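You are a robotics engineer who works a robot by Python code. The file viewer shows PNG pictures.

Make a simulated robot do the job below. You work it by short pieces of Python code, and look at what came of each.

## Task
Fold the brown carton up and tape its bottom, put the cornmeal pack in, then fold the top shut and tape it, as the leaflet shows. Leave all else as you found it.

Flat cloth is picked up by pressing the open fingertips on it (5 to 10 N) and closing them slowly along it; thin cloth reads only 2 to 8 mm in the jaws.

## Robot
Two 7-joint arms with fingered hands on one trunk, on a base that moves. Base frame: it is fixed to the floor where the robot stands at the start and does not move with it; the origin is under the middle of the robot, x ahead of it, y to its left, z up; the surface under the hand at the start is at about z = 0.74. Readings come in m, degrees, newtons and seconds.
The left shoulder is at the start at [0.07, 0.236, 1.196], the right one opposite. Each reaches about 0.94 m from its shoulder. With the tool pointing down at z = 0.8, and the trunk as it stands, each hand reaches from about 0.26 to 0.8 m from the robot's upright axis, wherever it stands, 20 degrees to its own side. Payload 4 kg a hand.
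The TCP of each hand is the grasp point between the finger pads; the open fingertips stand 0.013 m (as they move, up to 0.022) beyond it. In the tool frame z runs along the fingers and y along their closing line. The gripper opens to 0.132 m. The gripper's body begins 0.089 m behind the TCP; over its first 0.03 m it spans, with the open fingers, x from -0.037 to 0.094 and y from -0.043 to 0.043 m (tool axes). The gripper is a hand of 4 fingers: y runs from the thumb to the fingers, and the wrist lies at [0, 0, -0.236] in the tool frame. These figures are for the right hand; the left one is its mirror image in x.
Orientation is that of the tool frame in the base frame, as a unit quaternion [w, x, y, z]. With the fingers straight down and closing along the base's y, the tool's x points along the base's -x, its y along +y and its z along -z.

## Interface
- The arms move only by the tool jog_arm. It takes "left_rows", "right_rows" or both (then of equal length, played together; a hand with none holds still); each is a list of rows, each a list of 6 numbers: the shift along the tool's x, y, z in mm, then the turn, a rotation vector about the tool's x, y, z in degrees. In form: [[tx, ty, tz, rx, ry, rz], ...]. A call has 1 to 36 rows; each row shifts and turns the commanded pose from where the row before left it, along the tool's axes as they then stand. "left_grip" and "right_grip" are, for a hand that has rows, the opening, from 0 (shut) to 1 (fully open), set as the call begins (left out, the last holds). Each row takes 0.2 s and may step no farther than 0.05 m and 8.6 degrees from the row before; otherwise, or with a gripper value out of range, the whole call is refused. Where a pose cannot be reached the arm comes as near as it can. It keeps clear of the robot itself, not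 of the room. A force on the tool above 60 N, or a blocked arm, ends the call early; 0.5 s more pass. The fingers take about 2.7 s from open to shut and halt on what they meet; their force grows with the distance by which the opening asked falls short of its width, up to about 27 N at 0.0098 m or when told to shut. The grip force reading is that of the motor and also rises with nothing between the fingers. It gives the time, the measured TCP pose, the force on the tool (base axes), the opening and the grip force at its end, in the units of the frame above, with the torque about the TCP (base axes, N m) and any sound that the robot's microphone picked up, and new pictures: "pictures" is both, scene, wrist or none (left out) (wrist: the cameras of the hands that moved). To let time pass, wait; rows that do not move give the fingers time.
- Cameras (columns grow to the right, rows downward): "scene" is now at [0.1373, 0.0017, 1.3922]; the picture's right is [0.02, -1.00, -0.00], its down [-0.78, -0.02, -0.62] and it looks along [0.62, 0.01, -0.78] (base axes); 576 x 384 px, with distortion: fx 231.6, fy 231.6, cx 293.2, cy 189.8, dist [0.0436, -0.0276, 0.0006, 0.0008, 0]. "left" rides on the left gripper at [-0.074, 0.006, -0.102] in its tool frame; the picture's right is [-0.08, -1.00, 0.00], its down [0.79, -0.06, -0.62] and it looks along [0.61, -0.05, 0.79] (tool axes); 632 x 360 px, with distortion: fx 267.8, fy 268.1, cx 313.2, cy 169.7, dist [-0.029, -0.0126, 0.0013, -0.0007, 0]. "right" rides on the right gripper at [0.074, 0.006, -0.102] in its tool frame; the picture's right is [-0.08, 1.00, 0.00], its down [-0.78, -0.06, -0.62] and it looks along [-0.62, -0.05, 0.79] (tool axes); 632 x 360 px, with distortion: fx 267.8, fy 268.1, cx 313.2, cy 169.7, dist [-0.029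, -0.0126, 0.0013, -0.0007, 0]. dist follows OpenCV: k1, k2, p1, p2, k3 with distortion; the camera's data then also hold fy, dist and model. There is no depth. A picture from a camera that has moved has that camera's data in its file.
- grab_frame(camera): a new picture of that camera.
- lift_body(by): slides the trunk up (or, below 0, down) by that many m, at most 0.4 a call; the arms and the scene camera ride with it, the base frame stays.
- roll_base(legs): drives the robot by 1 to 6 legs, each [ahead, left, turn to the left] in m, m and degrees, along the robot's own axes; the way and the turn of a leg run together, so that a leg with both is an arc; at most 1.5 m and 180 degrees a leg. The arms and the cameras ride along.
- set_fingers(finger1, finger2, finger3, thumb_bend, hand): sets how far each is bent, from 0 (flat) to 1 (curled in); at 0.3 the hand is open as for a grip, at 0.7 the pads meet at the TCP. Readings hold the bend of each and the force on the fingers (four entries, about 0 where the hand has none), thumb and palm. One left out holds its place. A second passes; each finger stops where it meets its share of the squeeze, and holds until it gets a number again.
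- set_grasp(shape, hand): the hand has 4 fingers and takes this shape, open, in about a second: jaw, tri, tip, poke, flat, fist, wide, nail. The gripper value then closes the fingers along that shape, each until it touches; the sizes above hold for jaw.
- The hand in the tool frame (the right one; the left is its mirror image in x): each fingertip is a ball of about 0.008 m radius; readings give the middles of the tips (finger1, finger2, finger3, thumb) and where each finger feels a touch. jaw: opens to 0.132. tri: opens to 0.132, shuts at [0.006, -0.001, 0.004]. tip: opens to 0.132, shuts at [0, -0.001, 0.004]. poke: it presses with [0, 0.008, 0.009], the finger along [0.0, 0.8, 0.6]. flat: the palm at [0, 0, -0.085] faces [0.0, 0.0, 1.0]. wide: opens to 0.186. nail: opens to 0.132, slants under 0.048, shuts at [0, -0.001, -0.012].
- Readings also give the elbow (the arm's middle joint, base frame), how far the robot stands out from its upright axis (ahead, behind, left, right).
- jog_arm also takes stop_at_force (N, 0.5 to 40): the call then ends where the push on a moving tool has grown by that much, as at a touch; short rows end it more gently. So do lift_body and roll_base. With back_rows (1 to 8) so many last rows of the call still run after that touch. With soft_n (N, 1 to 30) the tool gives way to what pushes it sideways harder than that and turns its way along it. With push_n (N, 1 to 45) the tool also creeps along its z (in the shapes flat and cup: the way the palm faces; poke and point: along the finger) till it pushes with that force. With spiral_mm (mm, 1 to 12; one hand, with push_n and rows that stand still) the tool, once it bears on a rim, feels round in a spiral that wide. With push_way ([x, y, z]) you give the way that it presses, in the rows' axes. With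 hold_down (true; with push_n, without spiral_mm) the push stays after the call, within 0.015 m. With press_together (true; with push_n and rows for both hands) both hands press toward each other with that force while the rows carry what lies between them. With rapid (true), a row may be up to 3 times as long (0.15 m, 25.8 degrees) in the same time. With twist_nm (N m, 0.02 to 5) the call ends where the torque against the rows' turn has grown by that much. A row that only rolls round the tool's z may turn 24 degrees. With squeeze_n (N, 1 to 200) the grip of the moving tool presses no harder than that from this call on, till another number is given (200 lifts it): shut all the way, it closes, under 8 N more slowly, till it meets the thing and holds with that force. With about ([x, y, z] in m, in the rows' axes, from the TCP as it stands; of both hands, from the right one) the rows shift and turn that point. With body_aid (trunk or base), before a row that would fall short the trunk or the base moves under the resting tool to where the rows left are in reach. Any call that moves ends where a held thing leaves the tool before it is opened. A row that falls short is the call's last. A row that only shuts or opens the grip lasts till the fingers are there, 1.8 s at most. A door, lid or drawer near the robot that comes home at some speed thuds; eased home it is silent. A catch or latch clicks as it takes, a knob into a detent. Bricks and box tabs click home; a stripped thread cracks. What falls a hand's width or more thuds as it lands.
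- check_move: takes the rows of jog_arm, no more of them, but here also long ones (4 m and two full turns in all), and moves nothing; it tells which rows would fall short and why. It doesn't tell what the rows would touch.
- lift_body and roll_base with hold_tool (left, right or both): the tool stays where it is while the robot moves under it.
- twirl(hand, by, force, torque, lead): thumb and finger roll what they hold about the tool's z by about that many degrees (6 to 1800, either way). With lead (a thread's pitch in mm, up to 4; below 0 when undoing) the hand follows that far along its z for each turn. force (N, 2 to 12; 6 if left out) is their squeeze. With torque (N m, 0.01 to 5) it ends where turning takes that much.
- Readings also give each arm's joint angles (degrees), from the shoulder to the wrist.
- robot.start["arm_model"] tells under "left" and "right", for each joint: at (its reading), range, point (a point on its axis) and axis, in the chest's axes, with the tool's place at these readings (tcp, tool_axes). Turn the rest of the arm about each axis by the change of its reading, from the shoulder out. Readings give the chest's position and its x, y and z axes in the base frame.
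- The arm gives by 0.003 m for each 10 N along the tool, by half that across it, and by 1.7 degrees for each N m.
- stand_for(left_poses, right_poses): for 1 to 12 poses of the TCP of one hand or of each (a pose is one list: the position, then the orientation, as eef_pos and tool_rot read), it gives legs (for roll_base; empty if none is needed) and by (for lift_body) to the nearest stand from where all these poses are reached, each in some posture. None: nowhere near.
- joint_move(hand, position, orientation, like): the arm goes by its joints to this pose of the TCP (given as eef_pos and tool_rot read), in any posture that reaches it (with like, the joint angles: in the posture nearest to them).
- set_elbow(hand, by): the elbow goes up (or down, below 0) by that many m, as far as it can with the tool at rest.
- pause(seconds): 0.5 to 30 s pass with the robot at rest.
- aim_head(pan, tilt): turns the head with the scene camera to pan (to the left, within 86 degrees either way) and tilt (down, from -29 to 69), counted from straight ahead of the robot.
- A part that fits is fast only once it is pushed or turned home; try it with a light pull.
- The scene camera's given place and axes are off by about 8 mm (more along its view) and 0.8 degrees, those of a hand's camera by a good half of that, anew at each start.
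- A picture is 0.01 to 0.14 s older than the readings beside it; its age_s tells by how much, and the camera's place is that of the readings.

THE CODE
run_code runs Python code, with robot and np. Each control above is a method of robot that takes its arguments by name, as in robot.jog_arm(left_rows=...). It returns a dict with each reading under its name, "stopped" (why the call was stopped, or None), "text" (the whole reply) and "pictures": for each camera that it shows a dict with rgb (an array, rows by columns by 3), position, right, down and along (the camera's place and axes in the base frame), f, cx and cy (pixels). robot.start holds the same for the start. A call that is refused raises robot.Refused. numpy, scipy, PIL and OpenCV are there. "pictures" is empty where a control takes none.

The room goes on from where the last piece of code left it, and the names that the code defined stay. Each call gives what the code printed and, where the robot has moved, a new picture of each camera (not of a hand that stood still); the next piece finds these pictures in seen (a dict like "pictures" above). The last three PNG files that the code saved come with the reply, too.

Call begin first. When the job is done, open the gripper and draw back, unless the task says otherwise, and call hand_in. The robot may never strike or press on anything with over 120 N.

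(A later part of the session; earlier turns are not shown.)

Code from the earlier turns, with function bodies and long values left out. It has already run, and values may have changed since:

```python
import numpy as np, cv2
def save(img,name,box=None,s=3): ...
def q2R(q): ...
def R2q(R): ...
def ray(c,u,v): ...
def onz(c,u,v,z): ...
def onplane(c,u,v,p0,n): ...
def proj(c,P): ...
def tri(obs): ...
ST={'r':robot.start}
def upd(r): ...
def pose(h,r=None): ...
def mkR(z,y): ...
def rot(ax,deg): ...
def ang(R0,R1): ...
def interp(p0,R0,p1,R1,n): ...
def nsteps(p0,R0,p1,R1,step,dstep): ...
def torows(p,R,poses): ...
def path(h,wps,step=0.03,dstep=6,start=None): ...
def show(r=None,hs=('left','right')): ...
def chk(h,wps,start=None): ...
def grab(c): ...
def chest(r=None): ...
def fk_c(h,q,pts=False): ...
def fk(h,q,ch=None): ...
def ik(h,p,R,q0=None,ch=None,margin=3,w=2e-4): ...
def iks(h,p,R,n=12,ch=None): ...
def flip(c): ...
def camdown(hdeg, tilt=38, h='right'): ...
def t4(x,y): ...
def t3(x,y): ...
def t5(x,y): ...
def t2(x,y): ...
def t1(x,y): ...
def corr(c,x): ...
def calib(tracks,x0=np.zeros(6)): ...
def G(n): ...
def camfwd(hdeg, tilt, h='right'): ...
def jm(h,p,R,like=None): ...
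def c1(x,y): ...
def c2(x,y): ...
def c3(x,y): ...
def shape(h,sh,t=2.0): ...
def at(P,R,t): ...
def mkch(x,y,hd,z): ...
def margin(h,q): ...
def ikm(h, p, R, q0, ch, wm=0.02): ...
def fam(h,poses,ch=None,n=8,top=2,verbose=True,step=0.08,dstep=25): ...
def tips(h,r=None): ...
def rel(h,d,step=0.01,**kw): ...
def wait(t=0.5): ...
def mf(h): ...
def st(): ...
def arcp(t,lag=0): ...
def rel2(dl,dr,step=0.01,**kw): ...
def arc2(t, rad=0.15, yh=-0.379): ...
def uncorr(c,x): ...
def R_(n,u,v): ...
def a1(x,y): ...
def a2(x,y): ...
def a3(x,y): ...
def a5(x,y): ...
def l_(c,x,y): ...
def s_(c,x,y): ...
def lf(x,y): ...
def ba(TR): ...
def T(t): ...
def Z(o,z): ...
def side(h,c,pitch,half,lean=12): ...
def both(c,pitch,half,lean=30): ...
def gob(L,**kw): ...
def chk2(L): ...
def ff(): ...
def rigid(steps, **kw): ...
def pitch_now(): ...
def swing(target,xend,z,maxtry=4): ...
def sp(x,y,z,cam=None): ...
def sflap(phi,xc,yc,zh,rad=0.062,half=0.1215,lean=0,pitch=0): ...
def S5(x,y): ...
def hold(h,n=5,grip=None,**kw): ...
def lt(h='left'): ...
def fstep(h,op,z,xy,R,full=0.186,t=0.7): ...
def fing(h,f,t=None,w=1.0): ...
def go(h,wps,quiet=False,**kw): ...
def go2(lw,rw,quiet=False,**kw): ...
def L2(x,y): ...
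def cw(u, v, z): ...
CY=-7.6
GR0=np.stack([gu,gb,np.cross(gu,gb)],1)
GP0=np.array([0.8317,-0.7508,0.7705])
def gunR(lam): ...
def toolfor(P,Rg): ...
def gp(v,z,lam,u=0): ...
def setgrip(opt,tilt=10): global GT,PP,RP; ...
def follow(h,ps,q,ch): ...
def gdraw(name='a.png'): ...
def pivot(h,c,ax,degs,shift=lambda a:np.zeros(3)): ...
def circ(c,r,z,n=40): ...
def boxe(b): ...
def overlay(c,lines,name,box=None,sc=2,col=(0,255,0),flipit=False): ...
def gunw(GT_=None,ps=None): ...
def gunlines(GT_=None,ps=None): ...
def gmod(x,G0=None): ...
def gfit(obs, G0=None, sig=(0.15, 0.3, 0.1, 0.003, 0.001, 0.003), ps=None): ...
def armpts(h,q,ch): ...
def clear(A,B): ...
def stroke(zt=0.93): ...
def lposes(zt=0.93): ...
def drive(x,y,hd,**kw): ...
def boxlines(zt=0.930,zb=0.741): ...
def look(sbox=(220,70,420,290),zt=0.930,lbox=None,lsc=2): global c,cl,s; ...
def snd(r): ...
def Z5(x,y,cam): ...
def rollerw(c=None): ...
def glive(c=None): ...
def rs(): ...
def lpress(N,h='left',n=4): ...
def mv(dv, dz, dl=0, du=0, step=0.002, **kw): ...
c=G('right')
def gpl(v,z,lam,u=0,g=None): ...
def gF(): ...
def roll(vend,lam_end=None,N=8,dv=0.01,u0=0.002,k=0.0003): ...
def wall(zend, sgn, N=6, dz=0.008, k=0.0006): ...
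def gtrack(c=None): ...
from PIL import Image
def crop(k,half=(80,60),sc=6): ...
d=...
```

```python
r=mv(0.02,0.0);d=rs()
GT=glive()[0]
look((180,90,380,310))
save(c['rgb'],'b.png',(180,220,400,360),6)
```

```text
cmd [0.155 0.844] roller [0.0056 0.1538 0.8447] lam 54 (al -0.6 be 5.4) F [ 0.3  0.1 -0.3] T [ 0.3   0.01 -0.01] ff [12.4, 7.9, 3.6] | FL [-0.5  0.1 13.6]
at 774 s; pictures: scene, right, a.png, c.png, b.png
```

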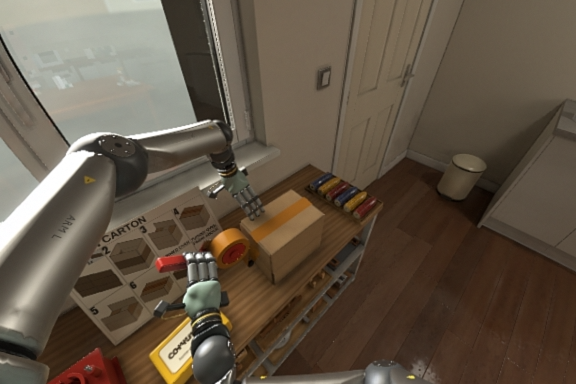

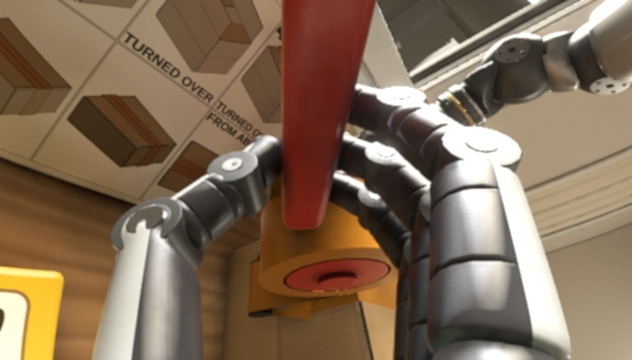

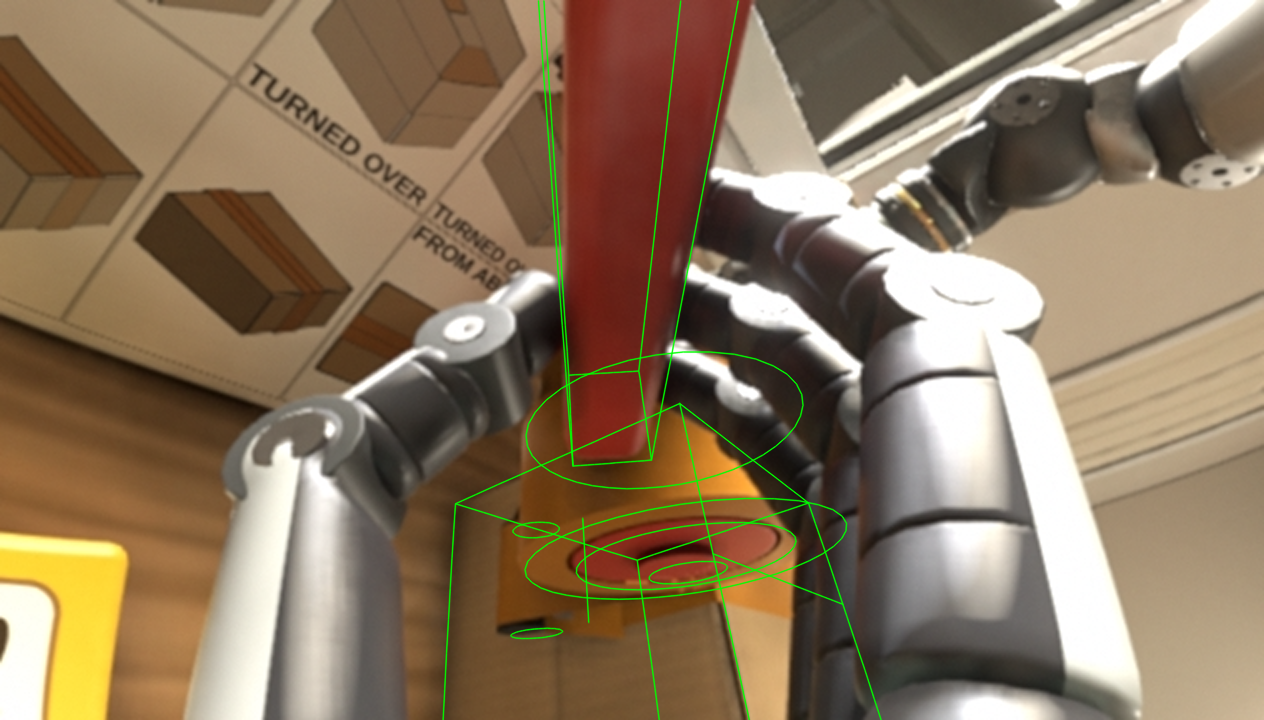

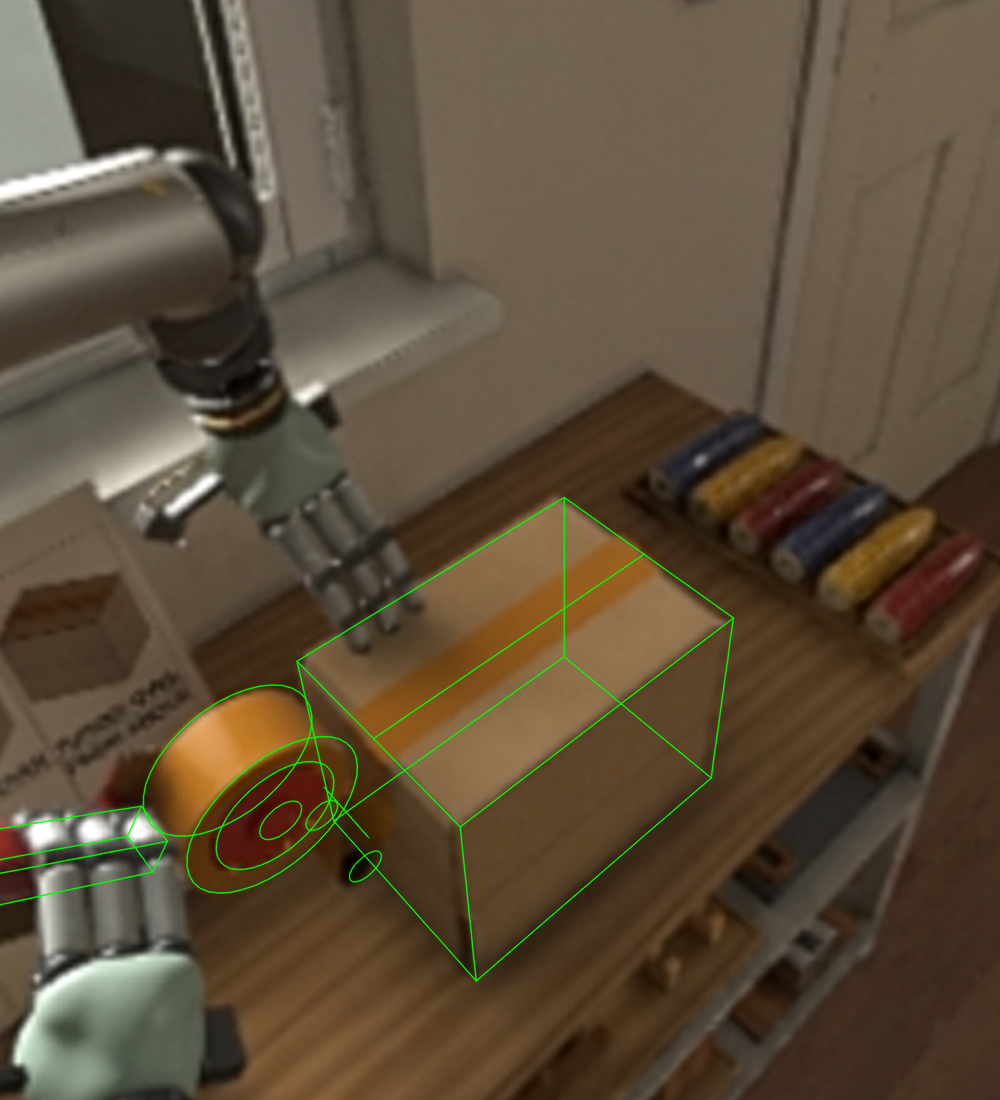

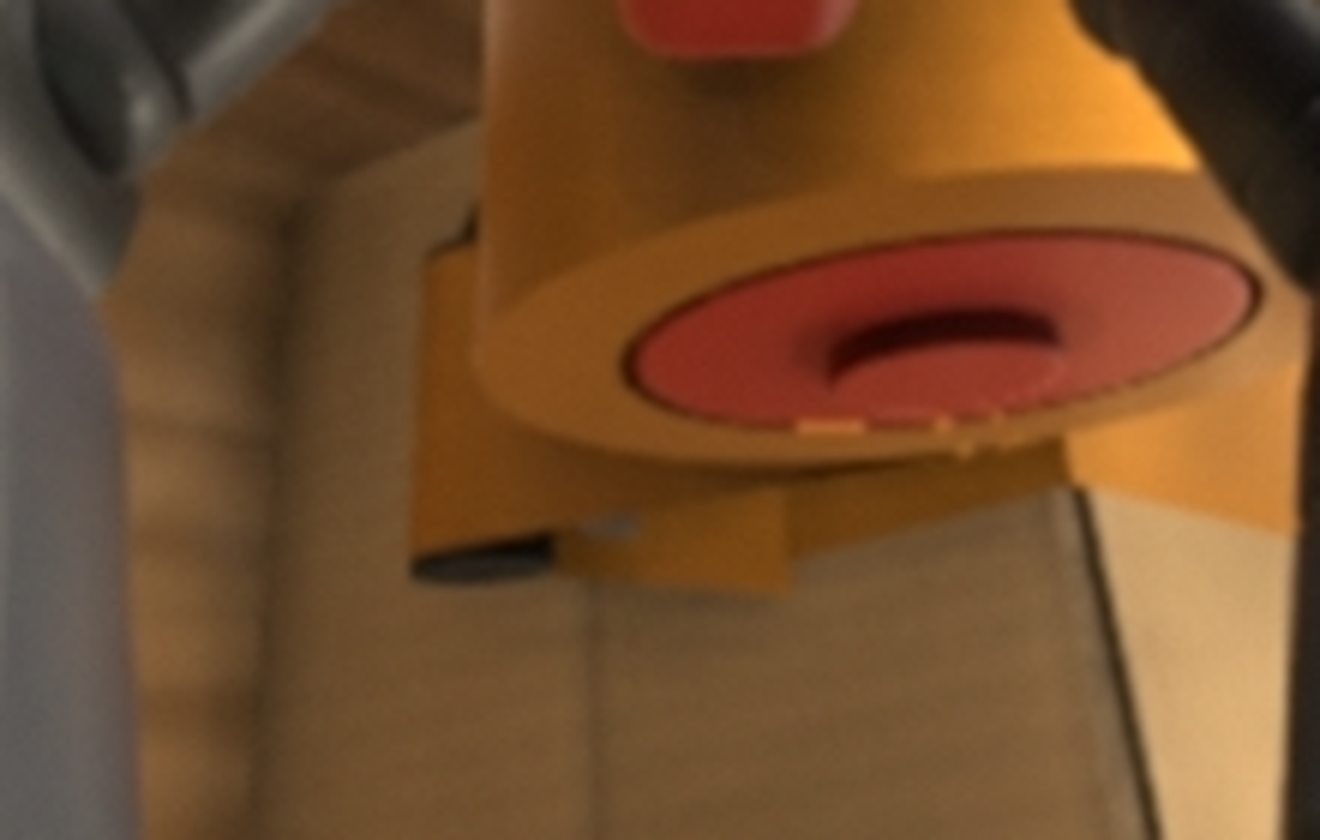

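```python
SN=[]
_upd0=globals().get('_upd0',upd)
def upd(r):
    for l in r['text'].split('\n'):
        if 'heard' in l: SN.append((round(r['time'],1),l.strip()))
    return _upd0(r)
d=rs();r=mv(0.132-d[1],0.003);d=rs()
for k in range(6):
    r=mv(0,0,dl=-2.5);d=rs()
    if np.linalg.norm(gF())>3.5: break
GT=glive()[0];print(SN)
look((180,90,380,310))
save(c['rgb'],'b.png',(180,220,400,360),6)
```

```text
cmd [0.155 0.844] roller [0.0056 0.1538 0.8447] lam 54 (al -0.6 be 5.4) F [ 0.2 -0.2  0.3] T [ 0.32 -0.01 -0.03] ff [12.4, 8.0, 3.5] | FL [-0.9 -0.7 13.4]
cmd [0.131 0.848] roller [0.0071 0.1303 0.8487] lam 54 (al -0.6 be 5.4) F [ 0.5  0.3 -0. ] T [ 0.34 -0.    0.02] ff [12.4, 7.9, 3.6] | FL [-0.2 -1.2 13.7]
cmd [0.132 0.848] roller [0.0041 0.1321 0.8474] lam 51 (al -0.9 be 5.8) F [-0.1 -0.1  0.1] T [0.32 0.02 0.02] ff [12.6, 7.7, 4.1] | FL [-0.1 -0.4 13.6]
cmd [0.131 0.848] roller [0.0057 0.1314 0.848 ] lam 48 (al -0.9 be 5.8) F [0.4 0.7 0.6] T [ 0.35 -0.    0.04] ff [12.7, 7.5, 4.0] | FL [-0.4 -0.6 13.6]
cmd [0.134 0.851] roller [0.007  0.1352 0.85  ] lam 45 (al -0.9 be 6.1) F [0.7 4.7 2.6] T [ 0.4  -0.01  0.01] ff [13.3, 7.3, 3.8] | FL [-0.1 -1.5 13. ]
[]
at 782 s; pictures: scene, right, a.png, c.png, b.png
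```

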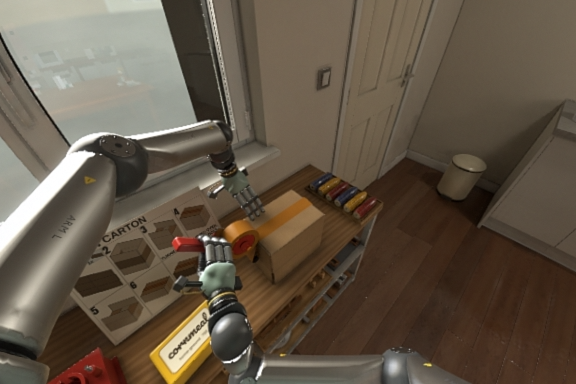

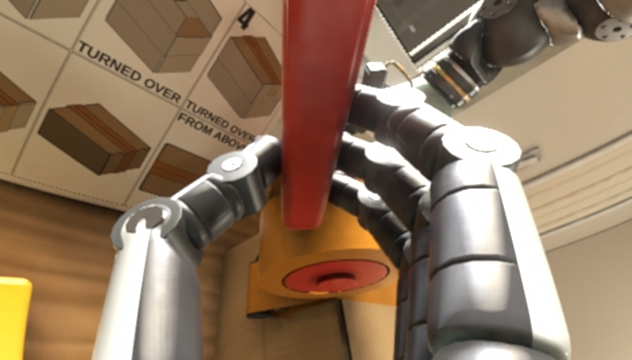

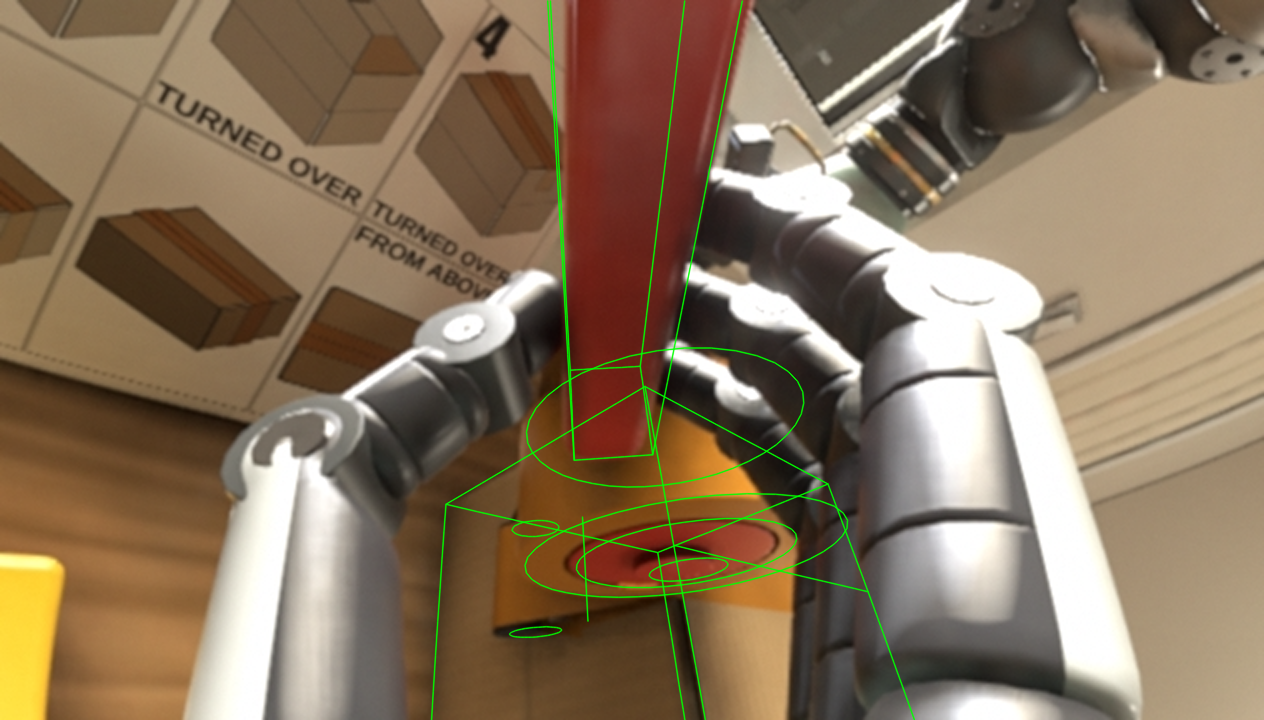

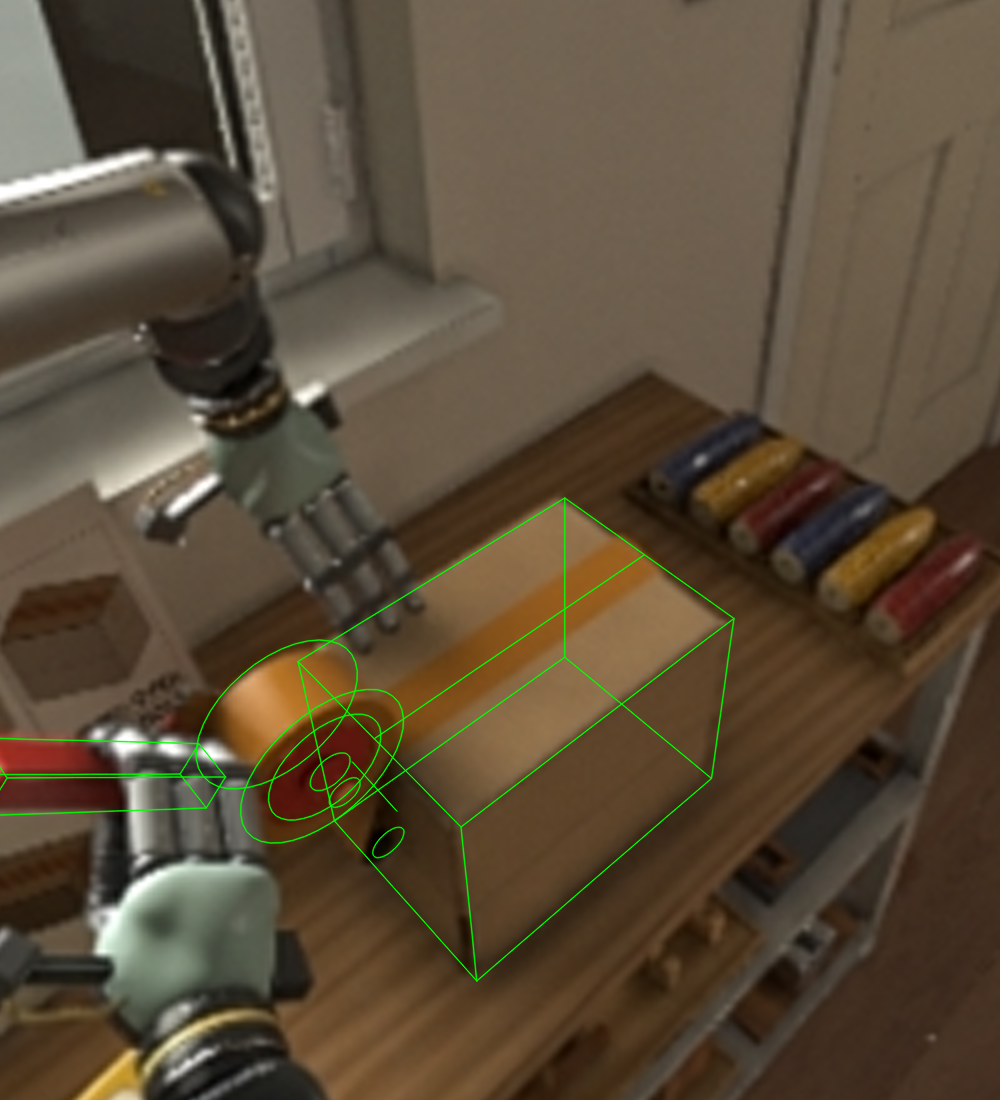

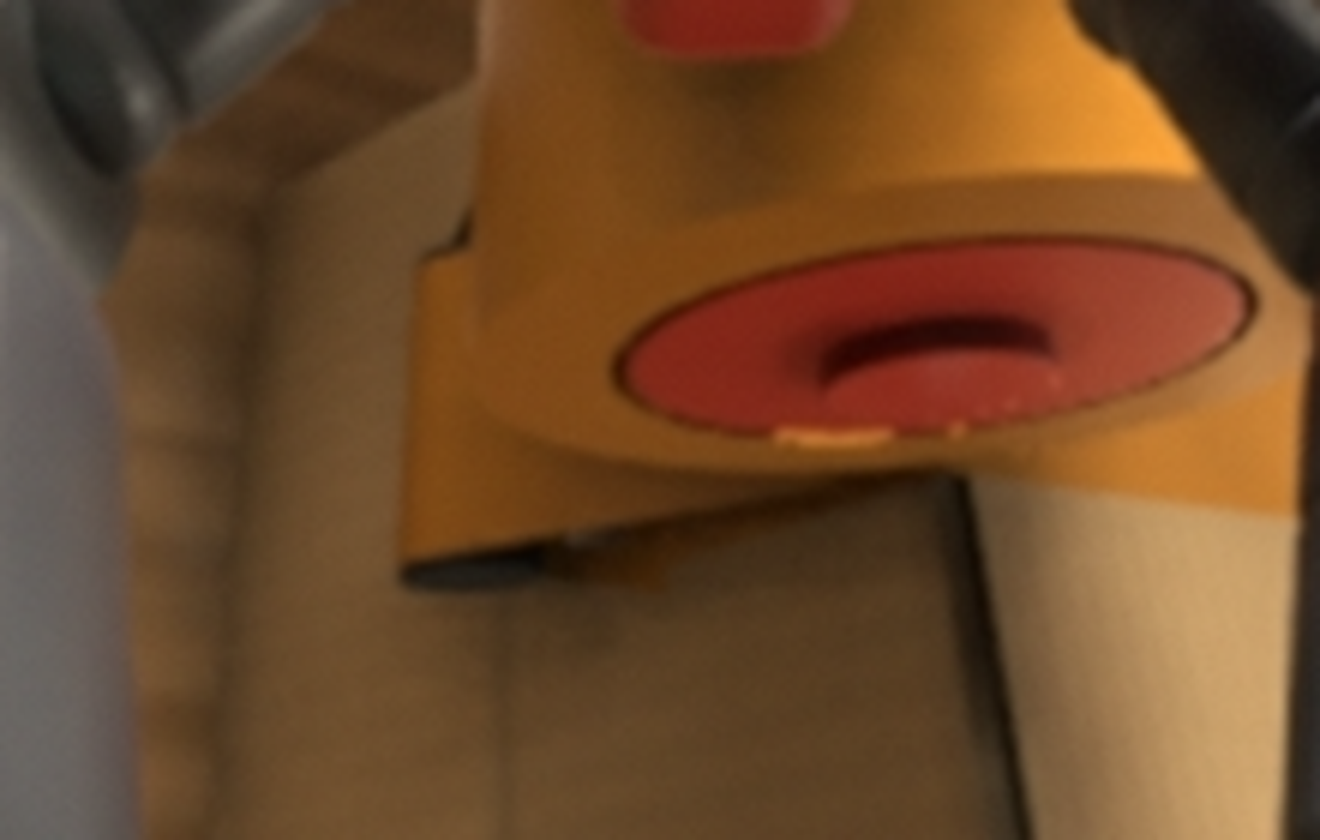

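```python
mv(0.0005,0,dl=4);d=rs()
for k in range(4):
    f=gF()
    r=mv(0,-0.008,dl=float(np.clip((f[1]-1.0)*0.6,-0.5,2)));d=rs()
    if np.linalg.norm(gF())>5 or SN: break
GT=glive()[0];print(SN)
look((180,90,380,310))
save(c['rgb'],'b.png',(180,220,400,360),6)
```

```text
cmd [0.136 0.846] roller [0.0052 0.1338 0.848 ] lam 50 (al -1.0 be 5.4) F [-0.  -0.2 -0.2] T [ 0.33 -0.01  0.04] ff [12.6, 7.4, 4.1] | FL [-0.6 -0.6 13.4]
cmd [0.135 0.838] roller [0.0045 0.1337 0.8396] lam 49 (al -1.0 be 5.4) F [-0.3  0.1 -0.3] T [0.34 0.01 0.02] ff [12.6, 7.9, 3.5] | FL [-1.  -0.4 13.7]
cmd [0.136 0.831] roller [0.0032 0.1326 0.8335] lam 50 (al -1.1 be 4.7) F [0.4 1.6 1.4] T [0.25 0.05 0.  ] ff [12.0, 7.9, 4.0] | FL [-0.4 -0.7 13.5]
cmd [0.136 0.822] roller [0.0026 0.1303 0.8276] lam 51 (al -1.6 be 3.7) F [1.1 5.7 4.9] T [0.17 0.08 0.02] ff [11.4, 7.7, 4.4] | FL [-0.5 -1.2 12.8]
[]
at 789 s; pictures: scene, right, a.png, c.png, b.png
```

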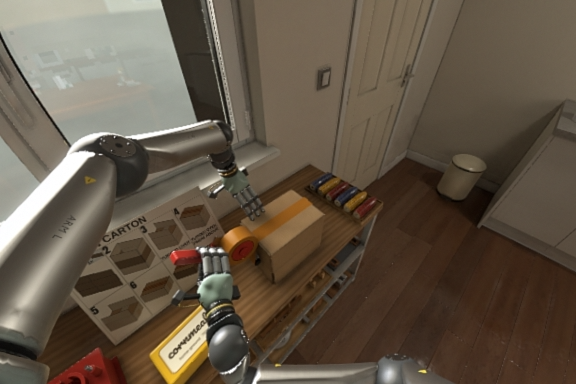

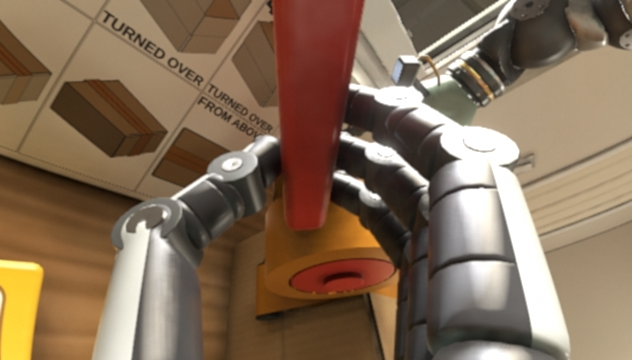

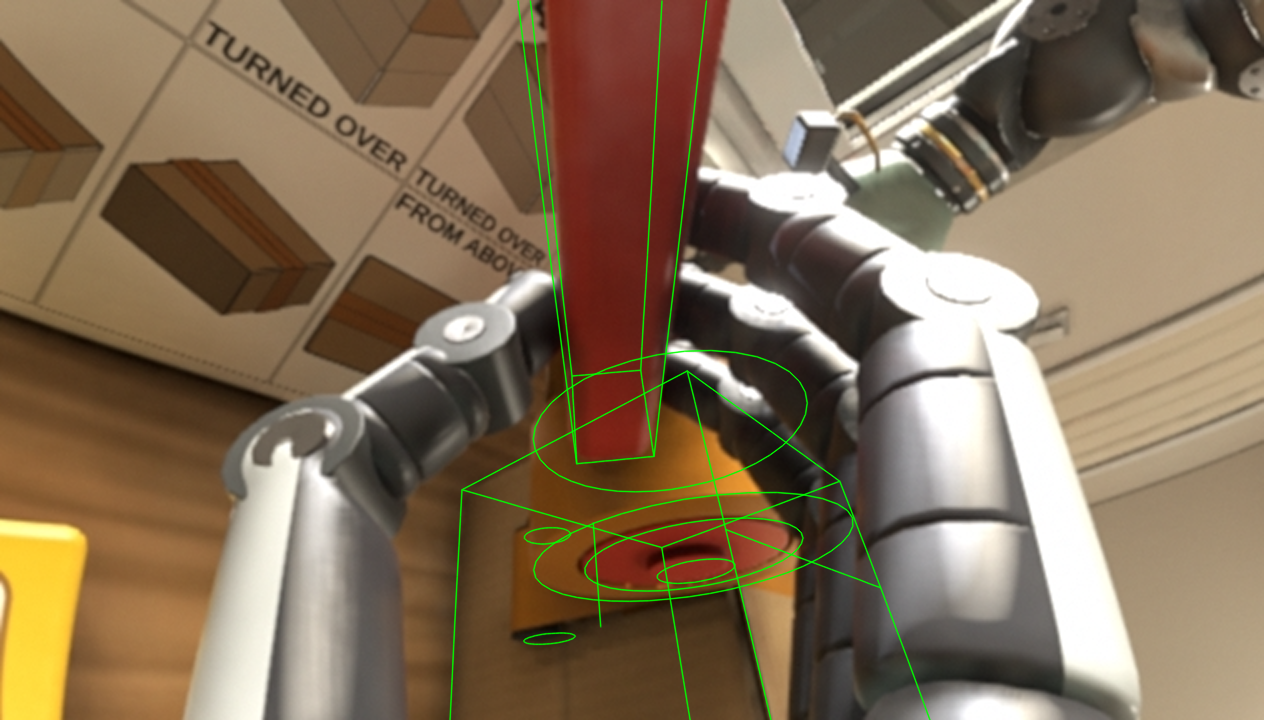

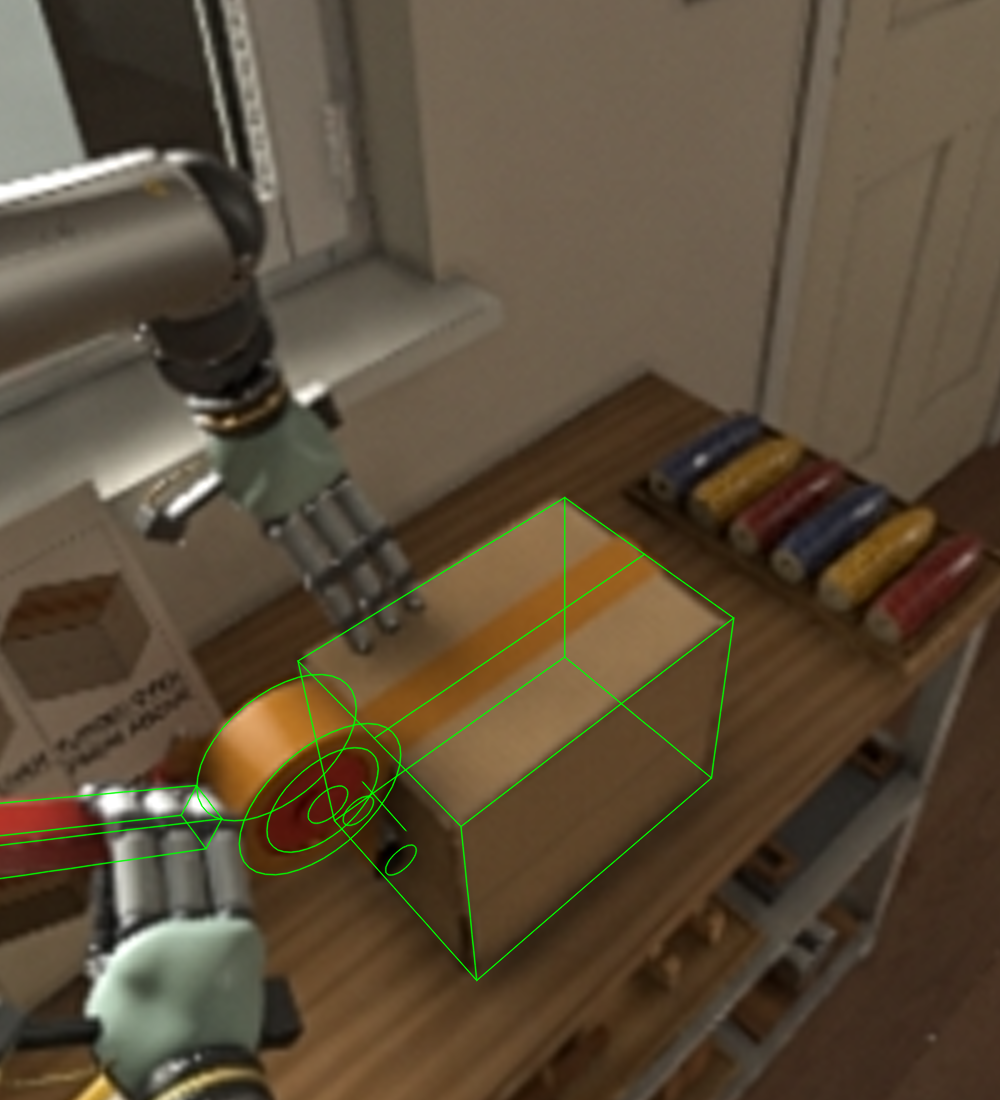

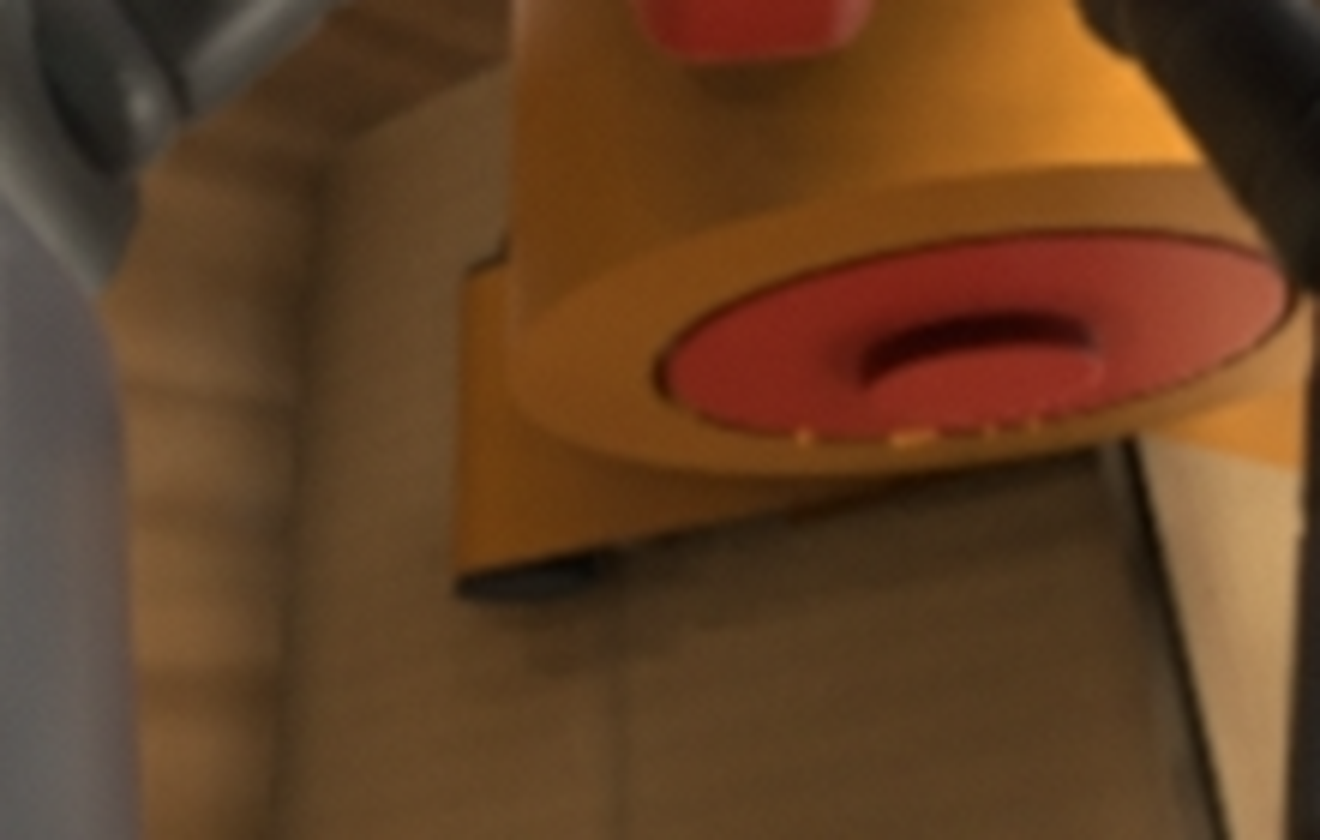

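```python
mv(0.006,0.004);mv(0.016,0.008);d=rs()
GT=glive()[0];print(SN)
look((180,90,380,310))
save(c['rgb'],'b.png',(180,220,400,360),6)
```

```text
cmd [0.151 0.838] roller [0.0051 0.1539 0.8351] lam 50 (al -0.6 be 5.1) F [-0.1 -0.1  0.3] T [ 0.34 -0.   -0.02] ff [13.4, 7.6, 3.7] | FL [-0.7 -0.9 13.5]
[]
at 793 s; pictures: scene, right, a.png, c.png, b.png
```

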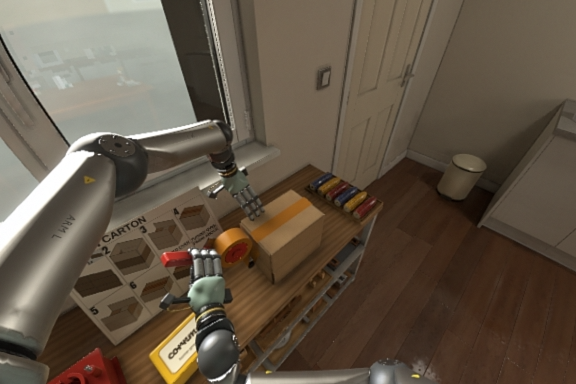

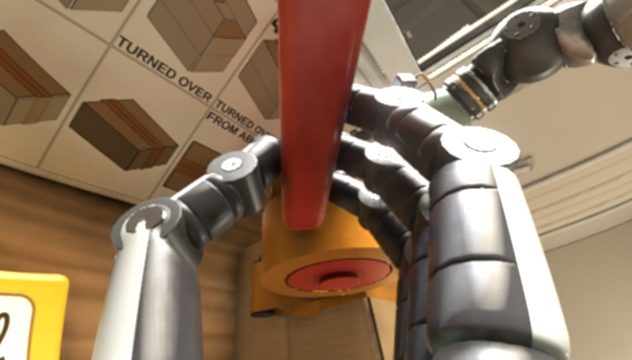

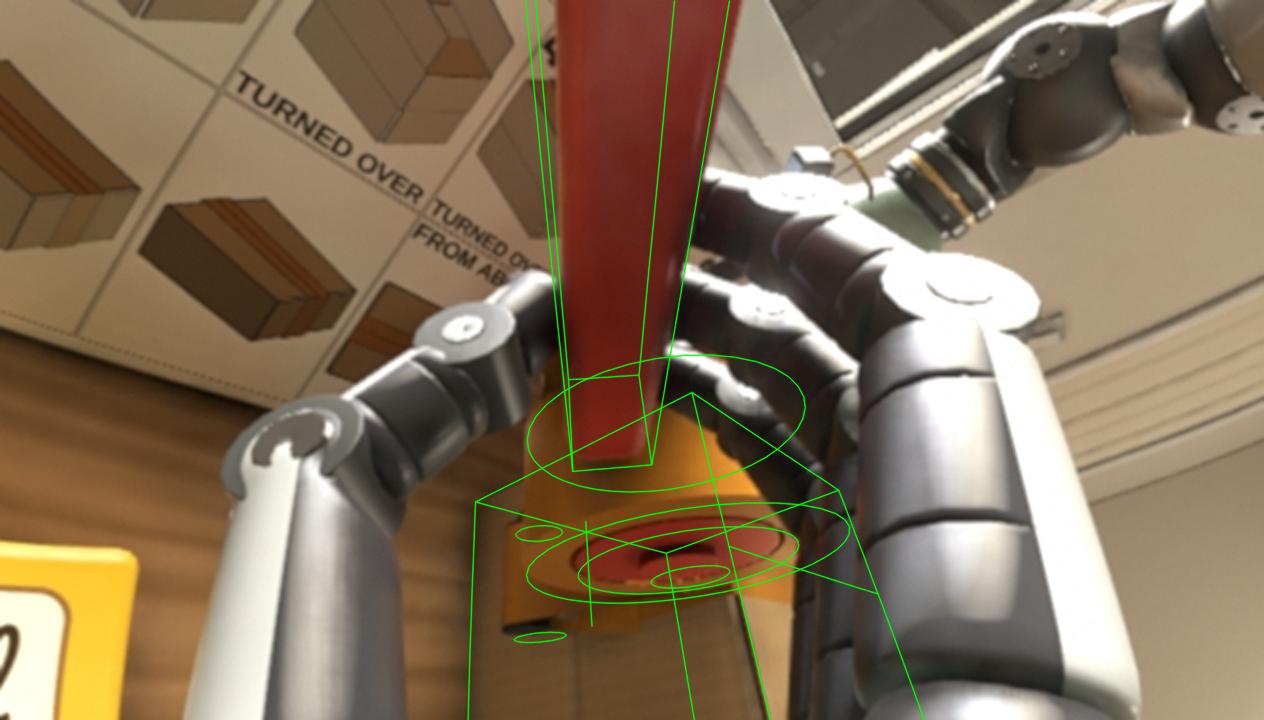

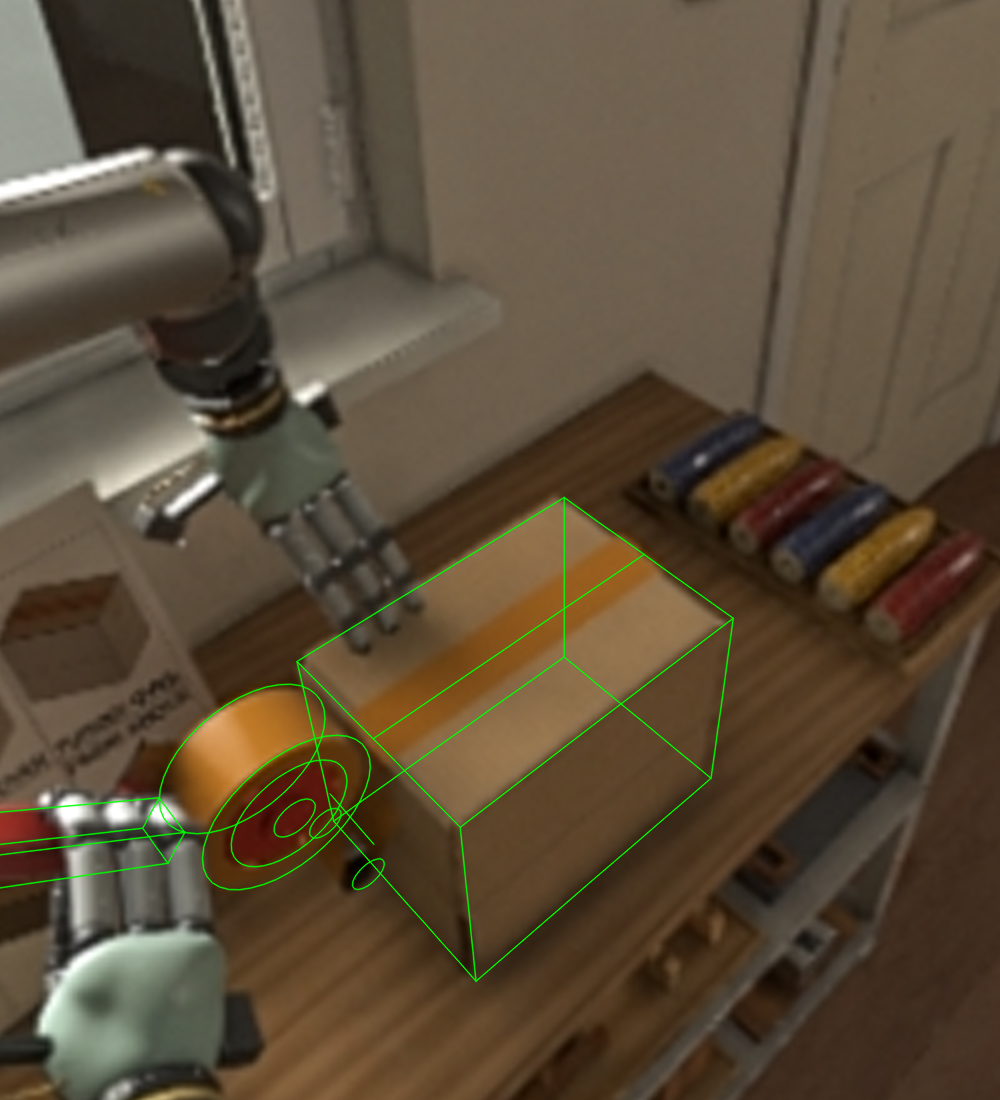

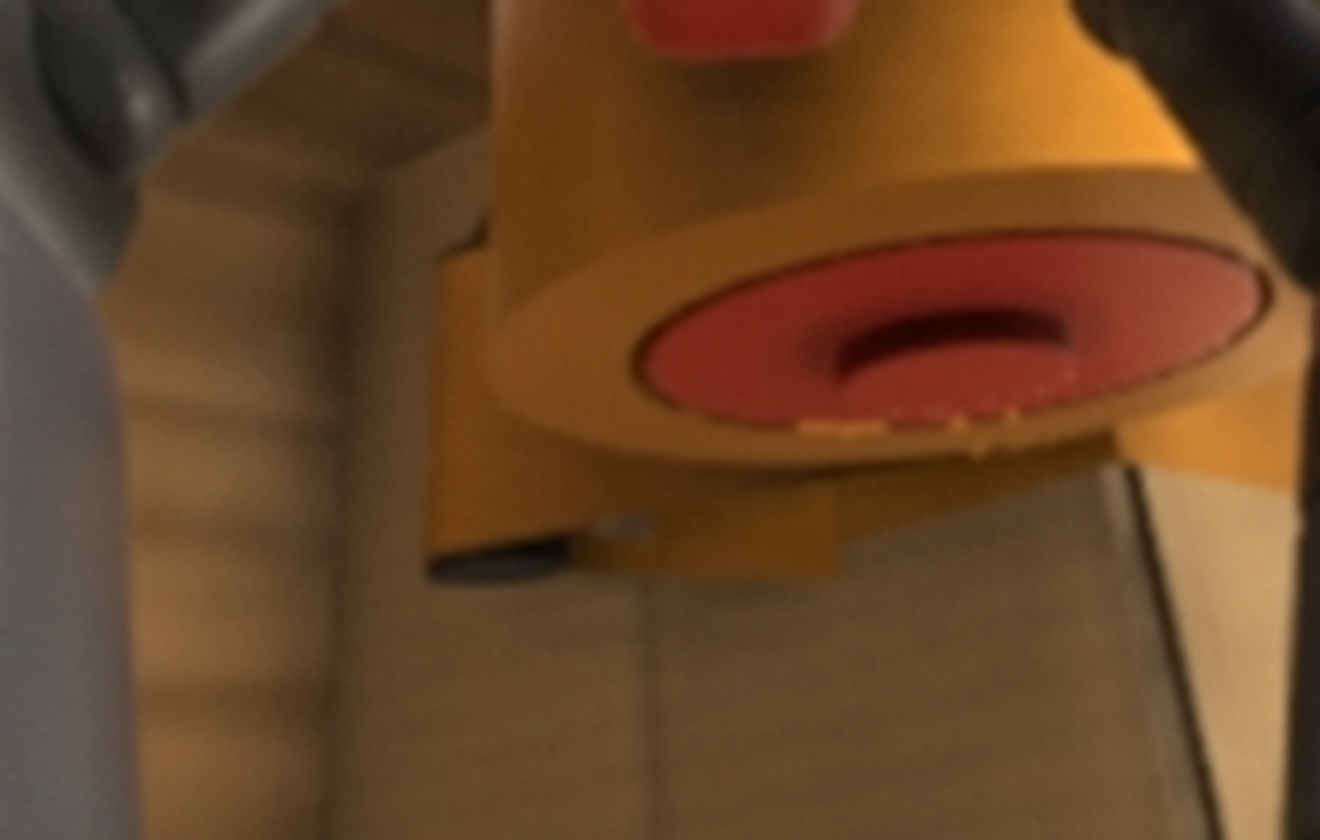

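```python
mv(0.006,0.012,dl=3);d=rs()
def twp(axis,angs,P=None):
    g=glive()[0];P0,Rg=gunw(g);P=P0 if P is None else P;p,R=pose('right')
    return [(P+rot(axis,a)@(p-P),rot(axis,a)@R) for a in angs]
axs=rot('z',CY)@np.array([0,-0.5,0.866])
for sg in (1,-1):
    chk('right',twp(axs,[sg*10,sg*20,sg*30,sg*40]))
    print([np.round(w[0],3) for w in twp(axs,[sg*20,sg*40])])
```

```text
cmd [0.158 0.849] roller [0.0041 0.1583 0.8488] lam 53 (al -1.0 be 5.1) F [ 0.2 -0.  -0.3] T [0.35 0.1  0.01] ff [13.7, 6.9, 3.3] | FL [-0.6 -1.  13.6]
every row is in reach
right fingertips at the last pose, as now bent (base frame): [[0.571, 0.035, 1.004], [0.579, 0.018, 0.99], [0.587, 0.0, 0.977], [0.583, 0.035, 0.963]]
[array([0.64 , 0.047, 0.994]), array([0.576, 0.024, 0.976])]
right hand would fall short: row 1, 2, 3, 4 (row 1: the arm would meet the robot's body; short by 0.035 m and 10.0 degrees; no clear posture reaches the last pose from here; it does with the base 0.0 m ahead and 0.1 to the left and the trunk moved by -0.15; it does with the tool turned by [15.0, -1.0, 26.0] degrees about the base axes; with body_aid the robot looks for a place from which the rows are in reach)
right fingertips at the last pose, as now bent (base frame): [[0.853, -0.01, 1.0], [0.833, -0.017, 0.99], [0.814, -0.025, 0.98], [0.837, -0.002, 0.961]]
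[array([0.776, 0.03 , 0.995]), array([ 0.833, -0.007,  0.978])]
at 796 s; pictures: scene, right
```

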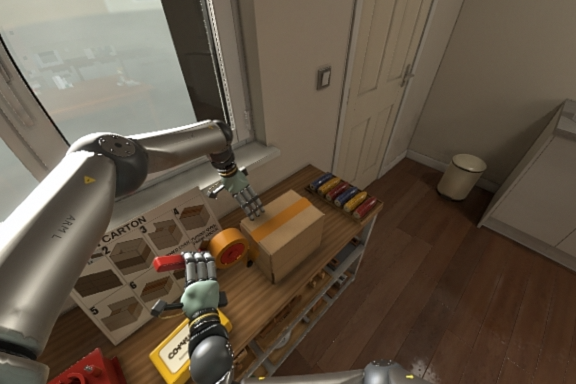

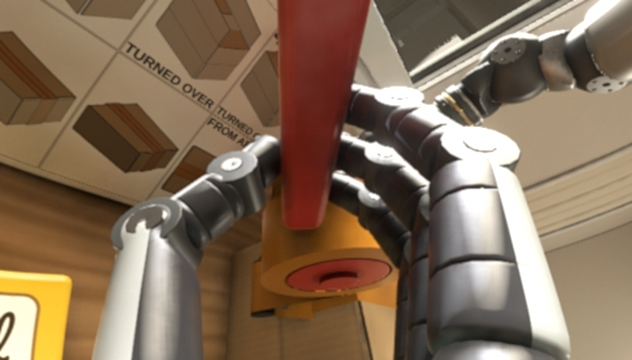

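```python
P_TW=pose('right')
r=go('right',twp(axs,[10,20,30,40]),step=0.01,dstep=3,stop_at_force=4);print(SN)
look((180,90,380,310))
save(c['rgb'],'b.png',(180,220,400,360),6)
```

```text
R [0.5773 0.0265 0.9765] z [0.93 0.18 0.31] y [-0.17 -0.55  0.82] F [0.0, -0.1, -4.9] w 0.0176 gf 27.1 ff [13.0, 7.3, 3.7, 0.0, 27.3, 0.0]
[]
at 802 s; pictures: scene, right, a.png, c.png, b.png
```

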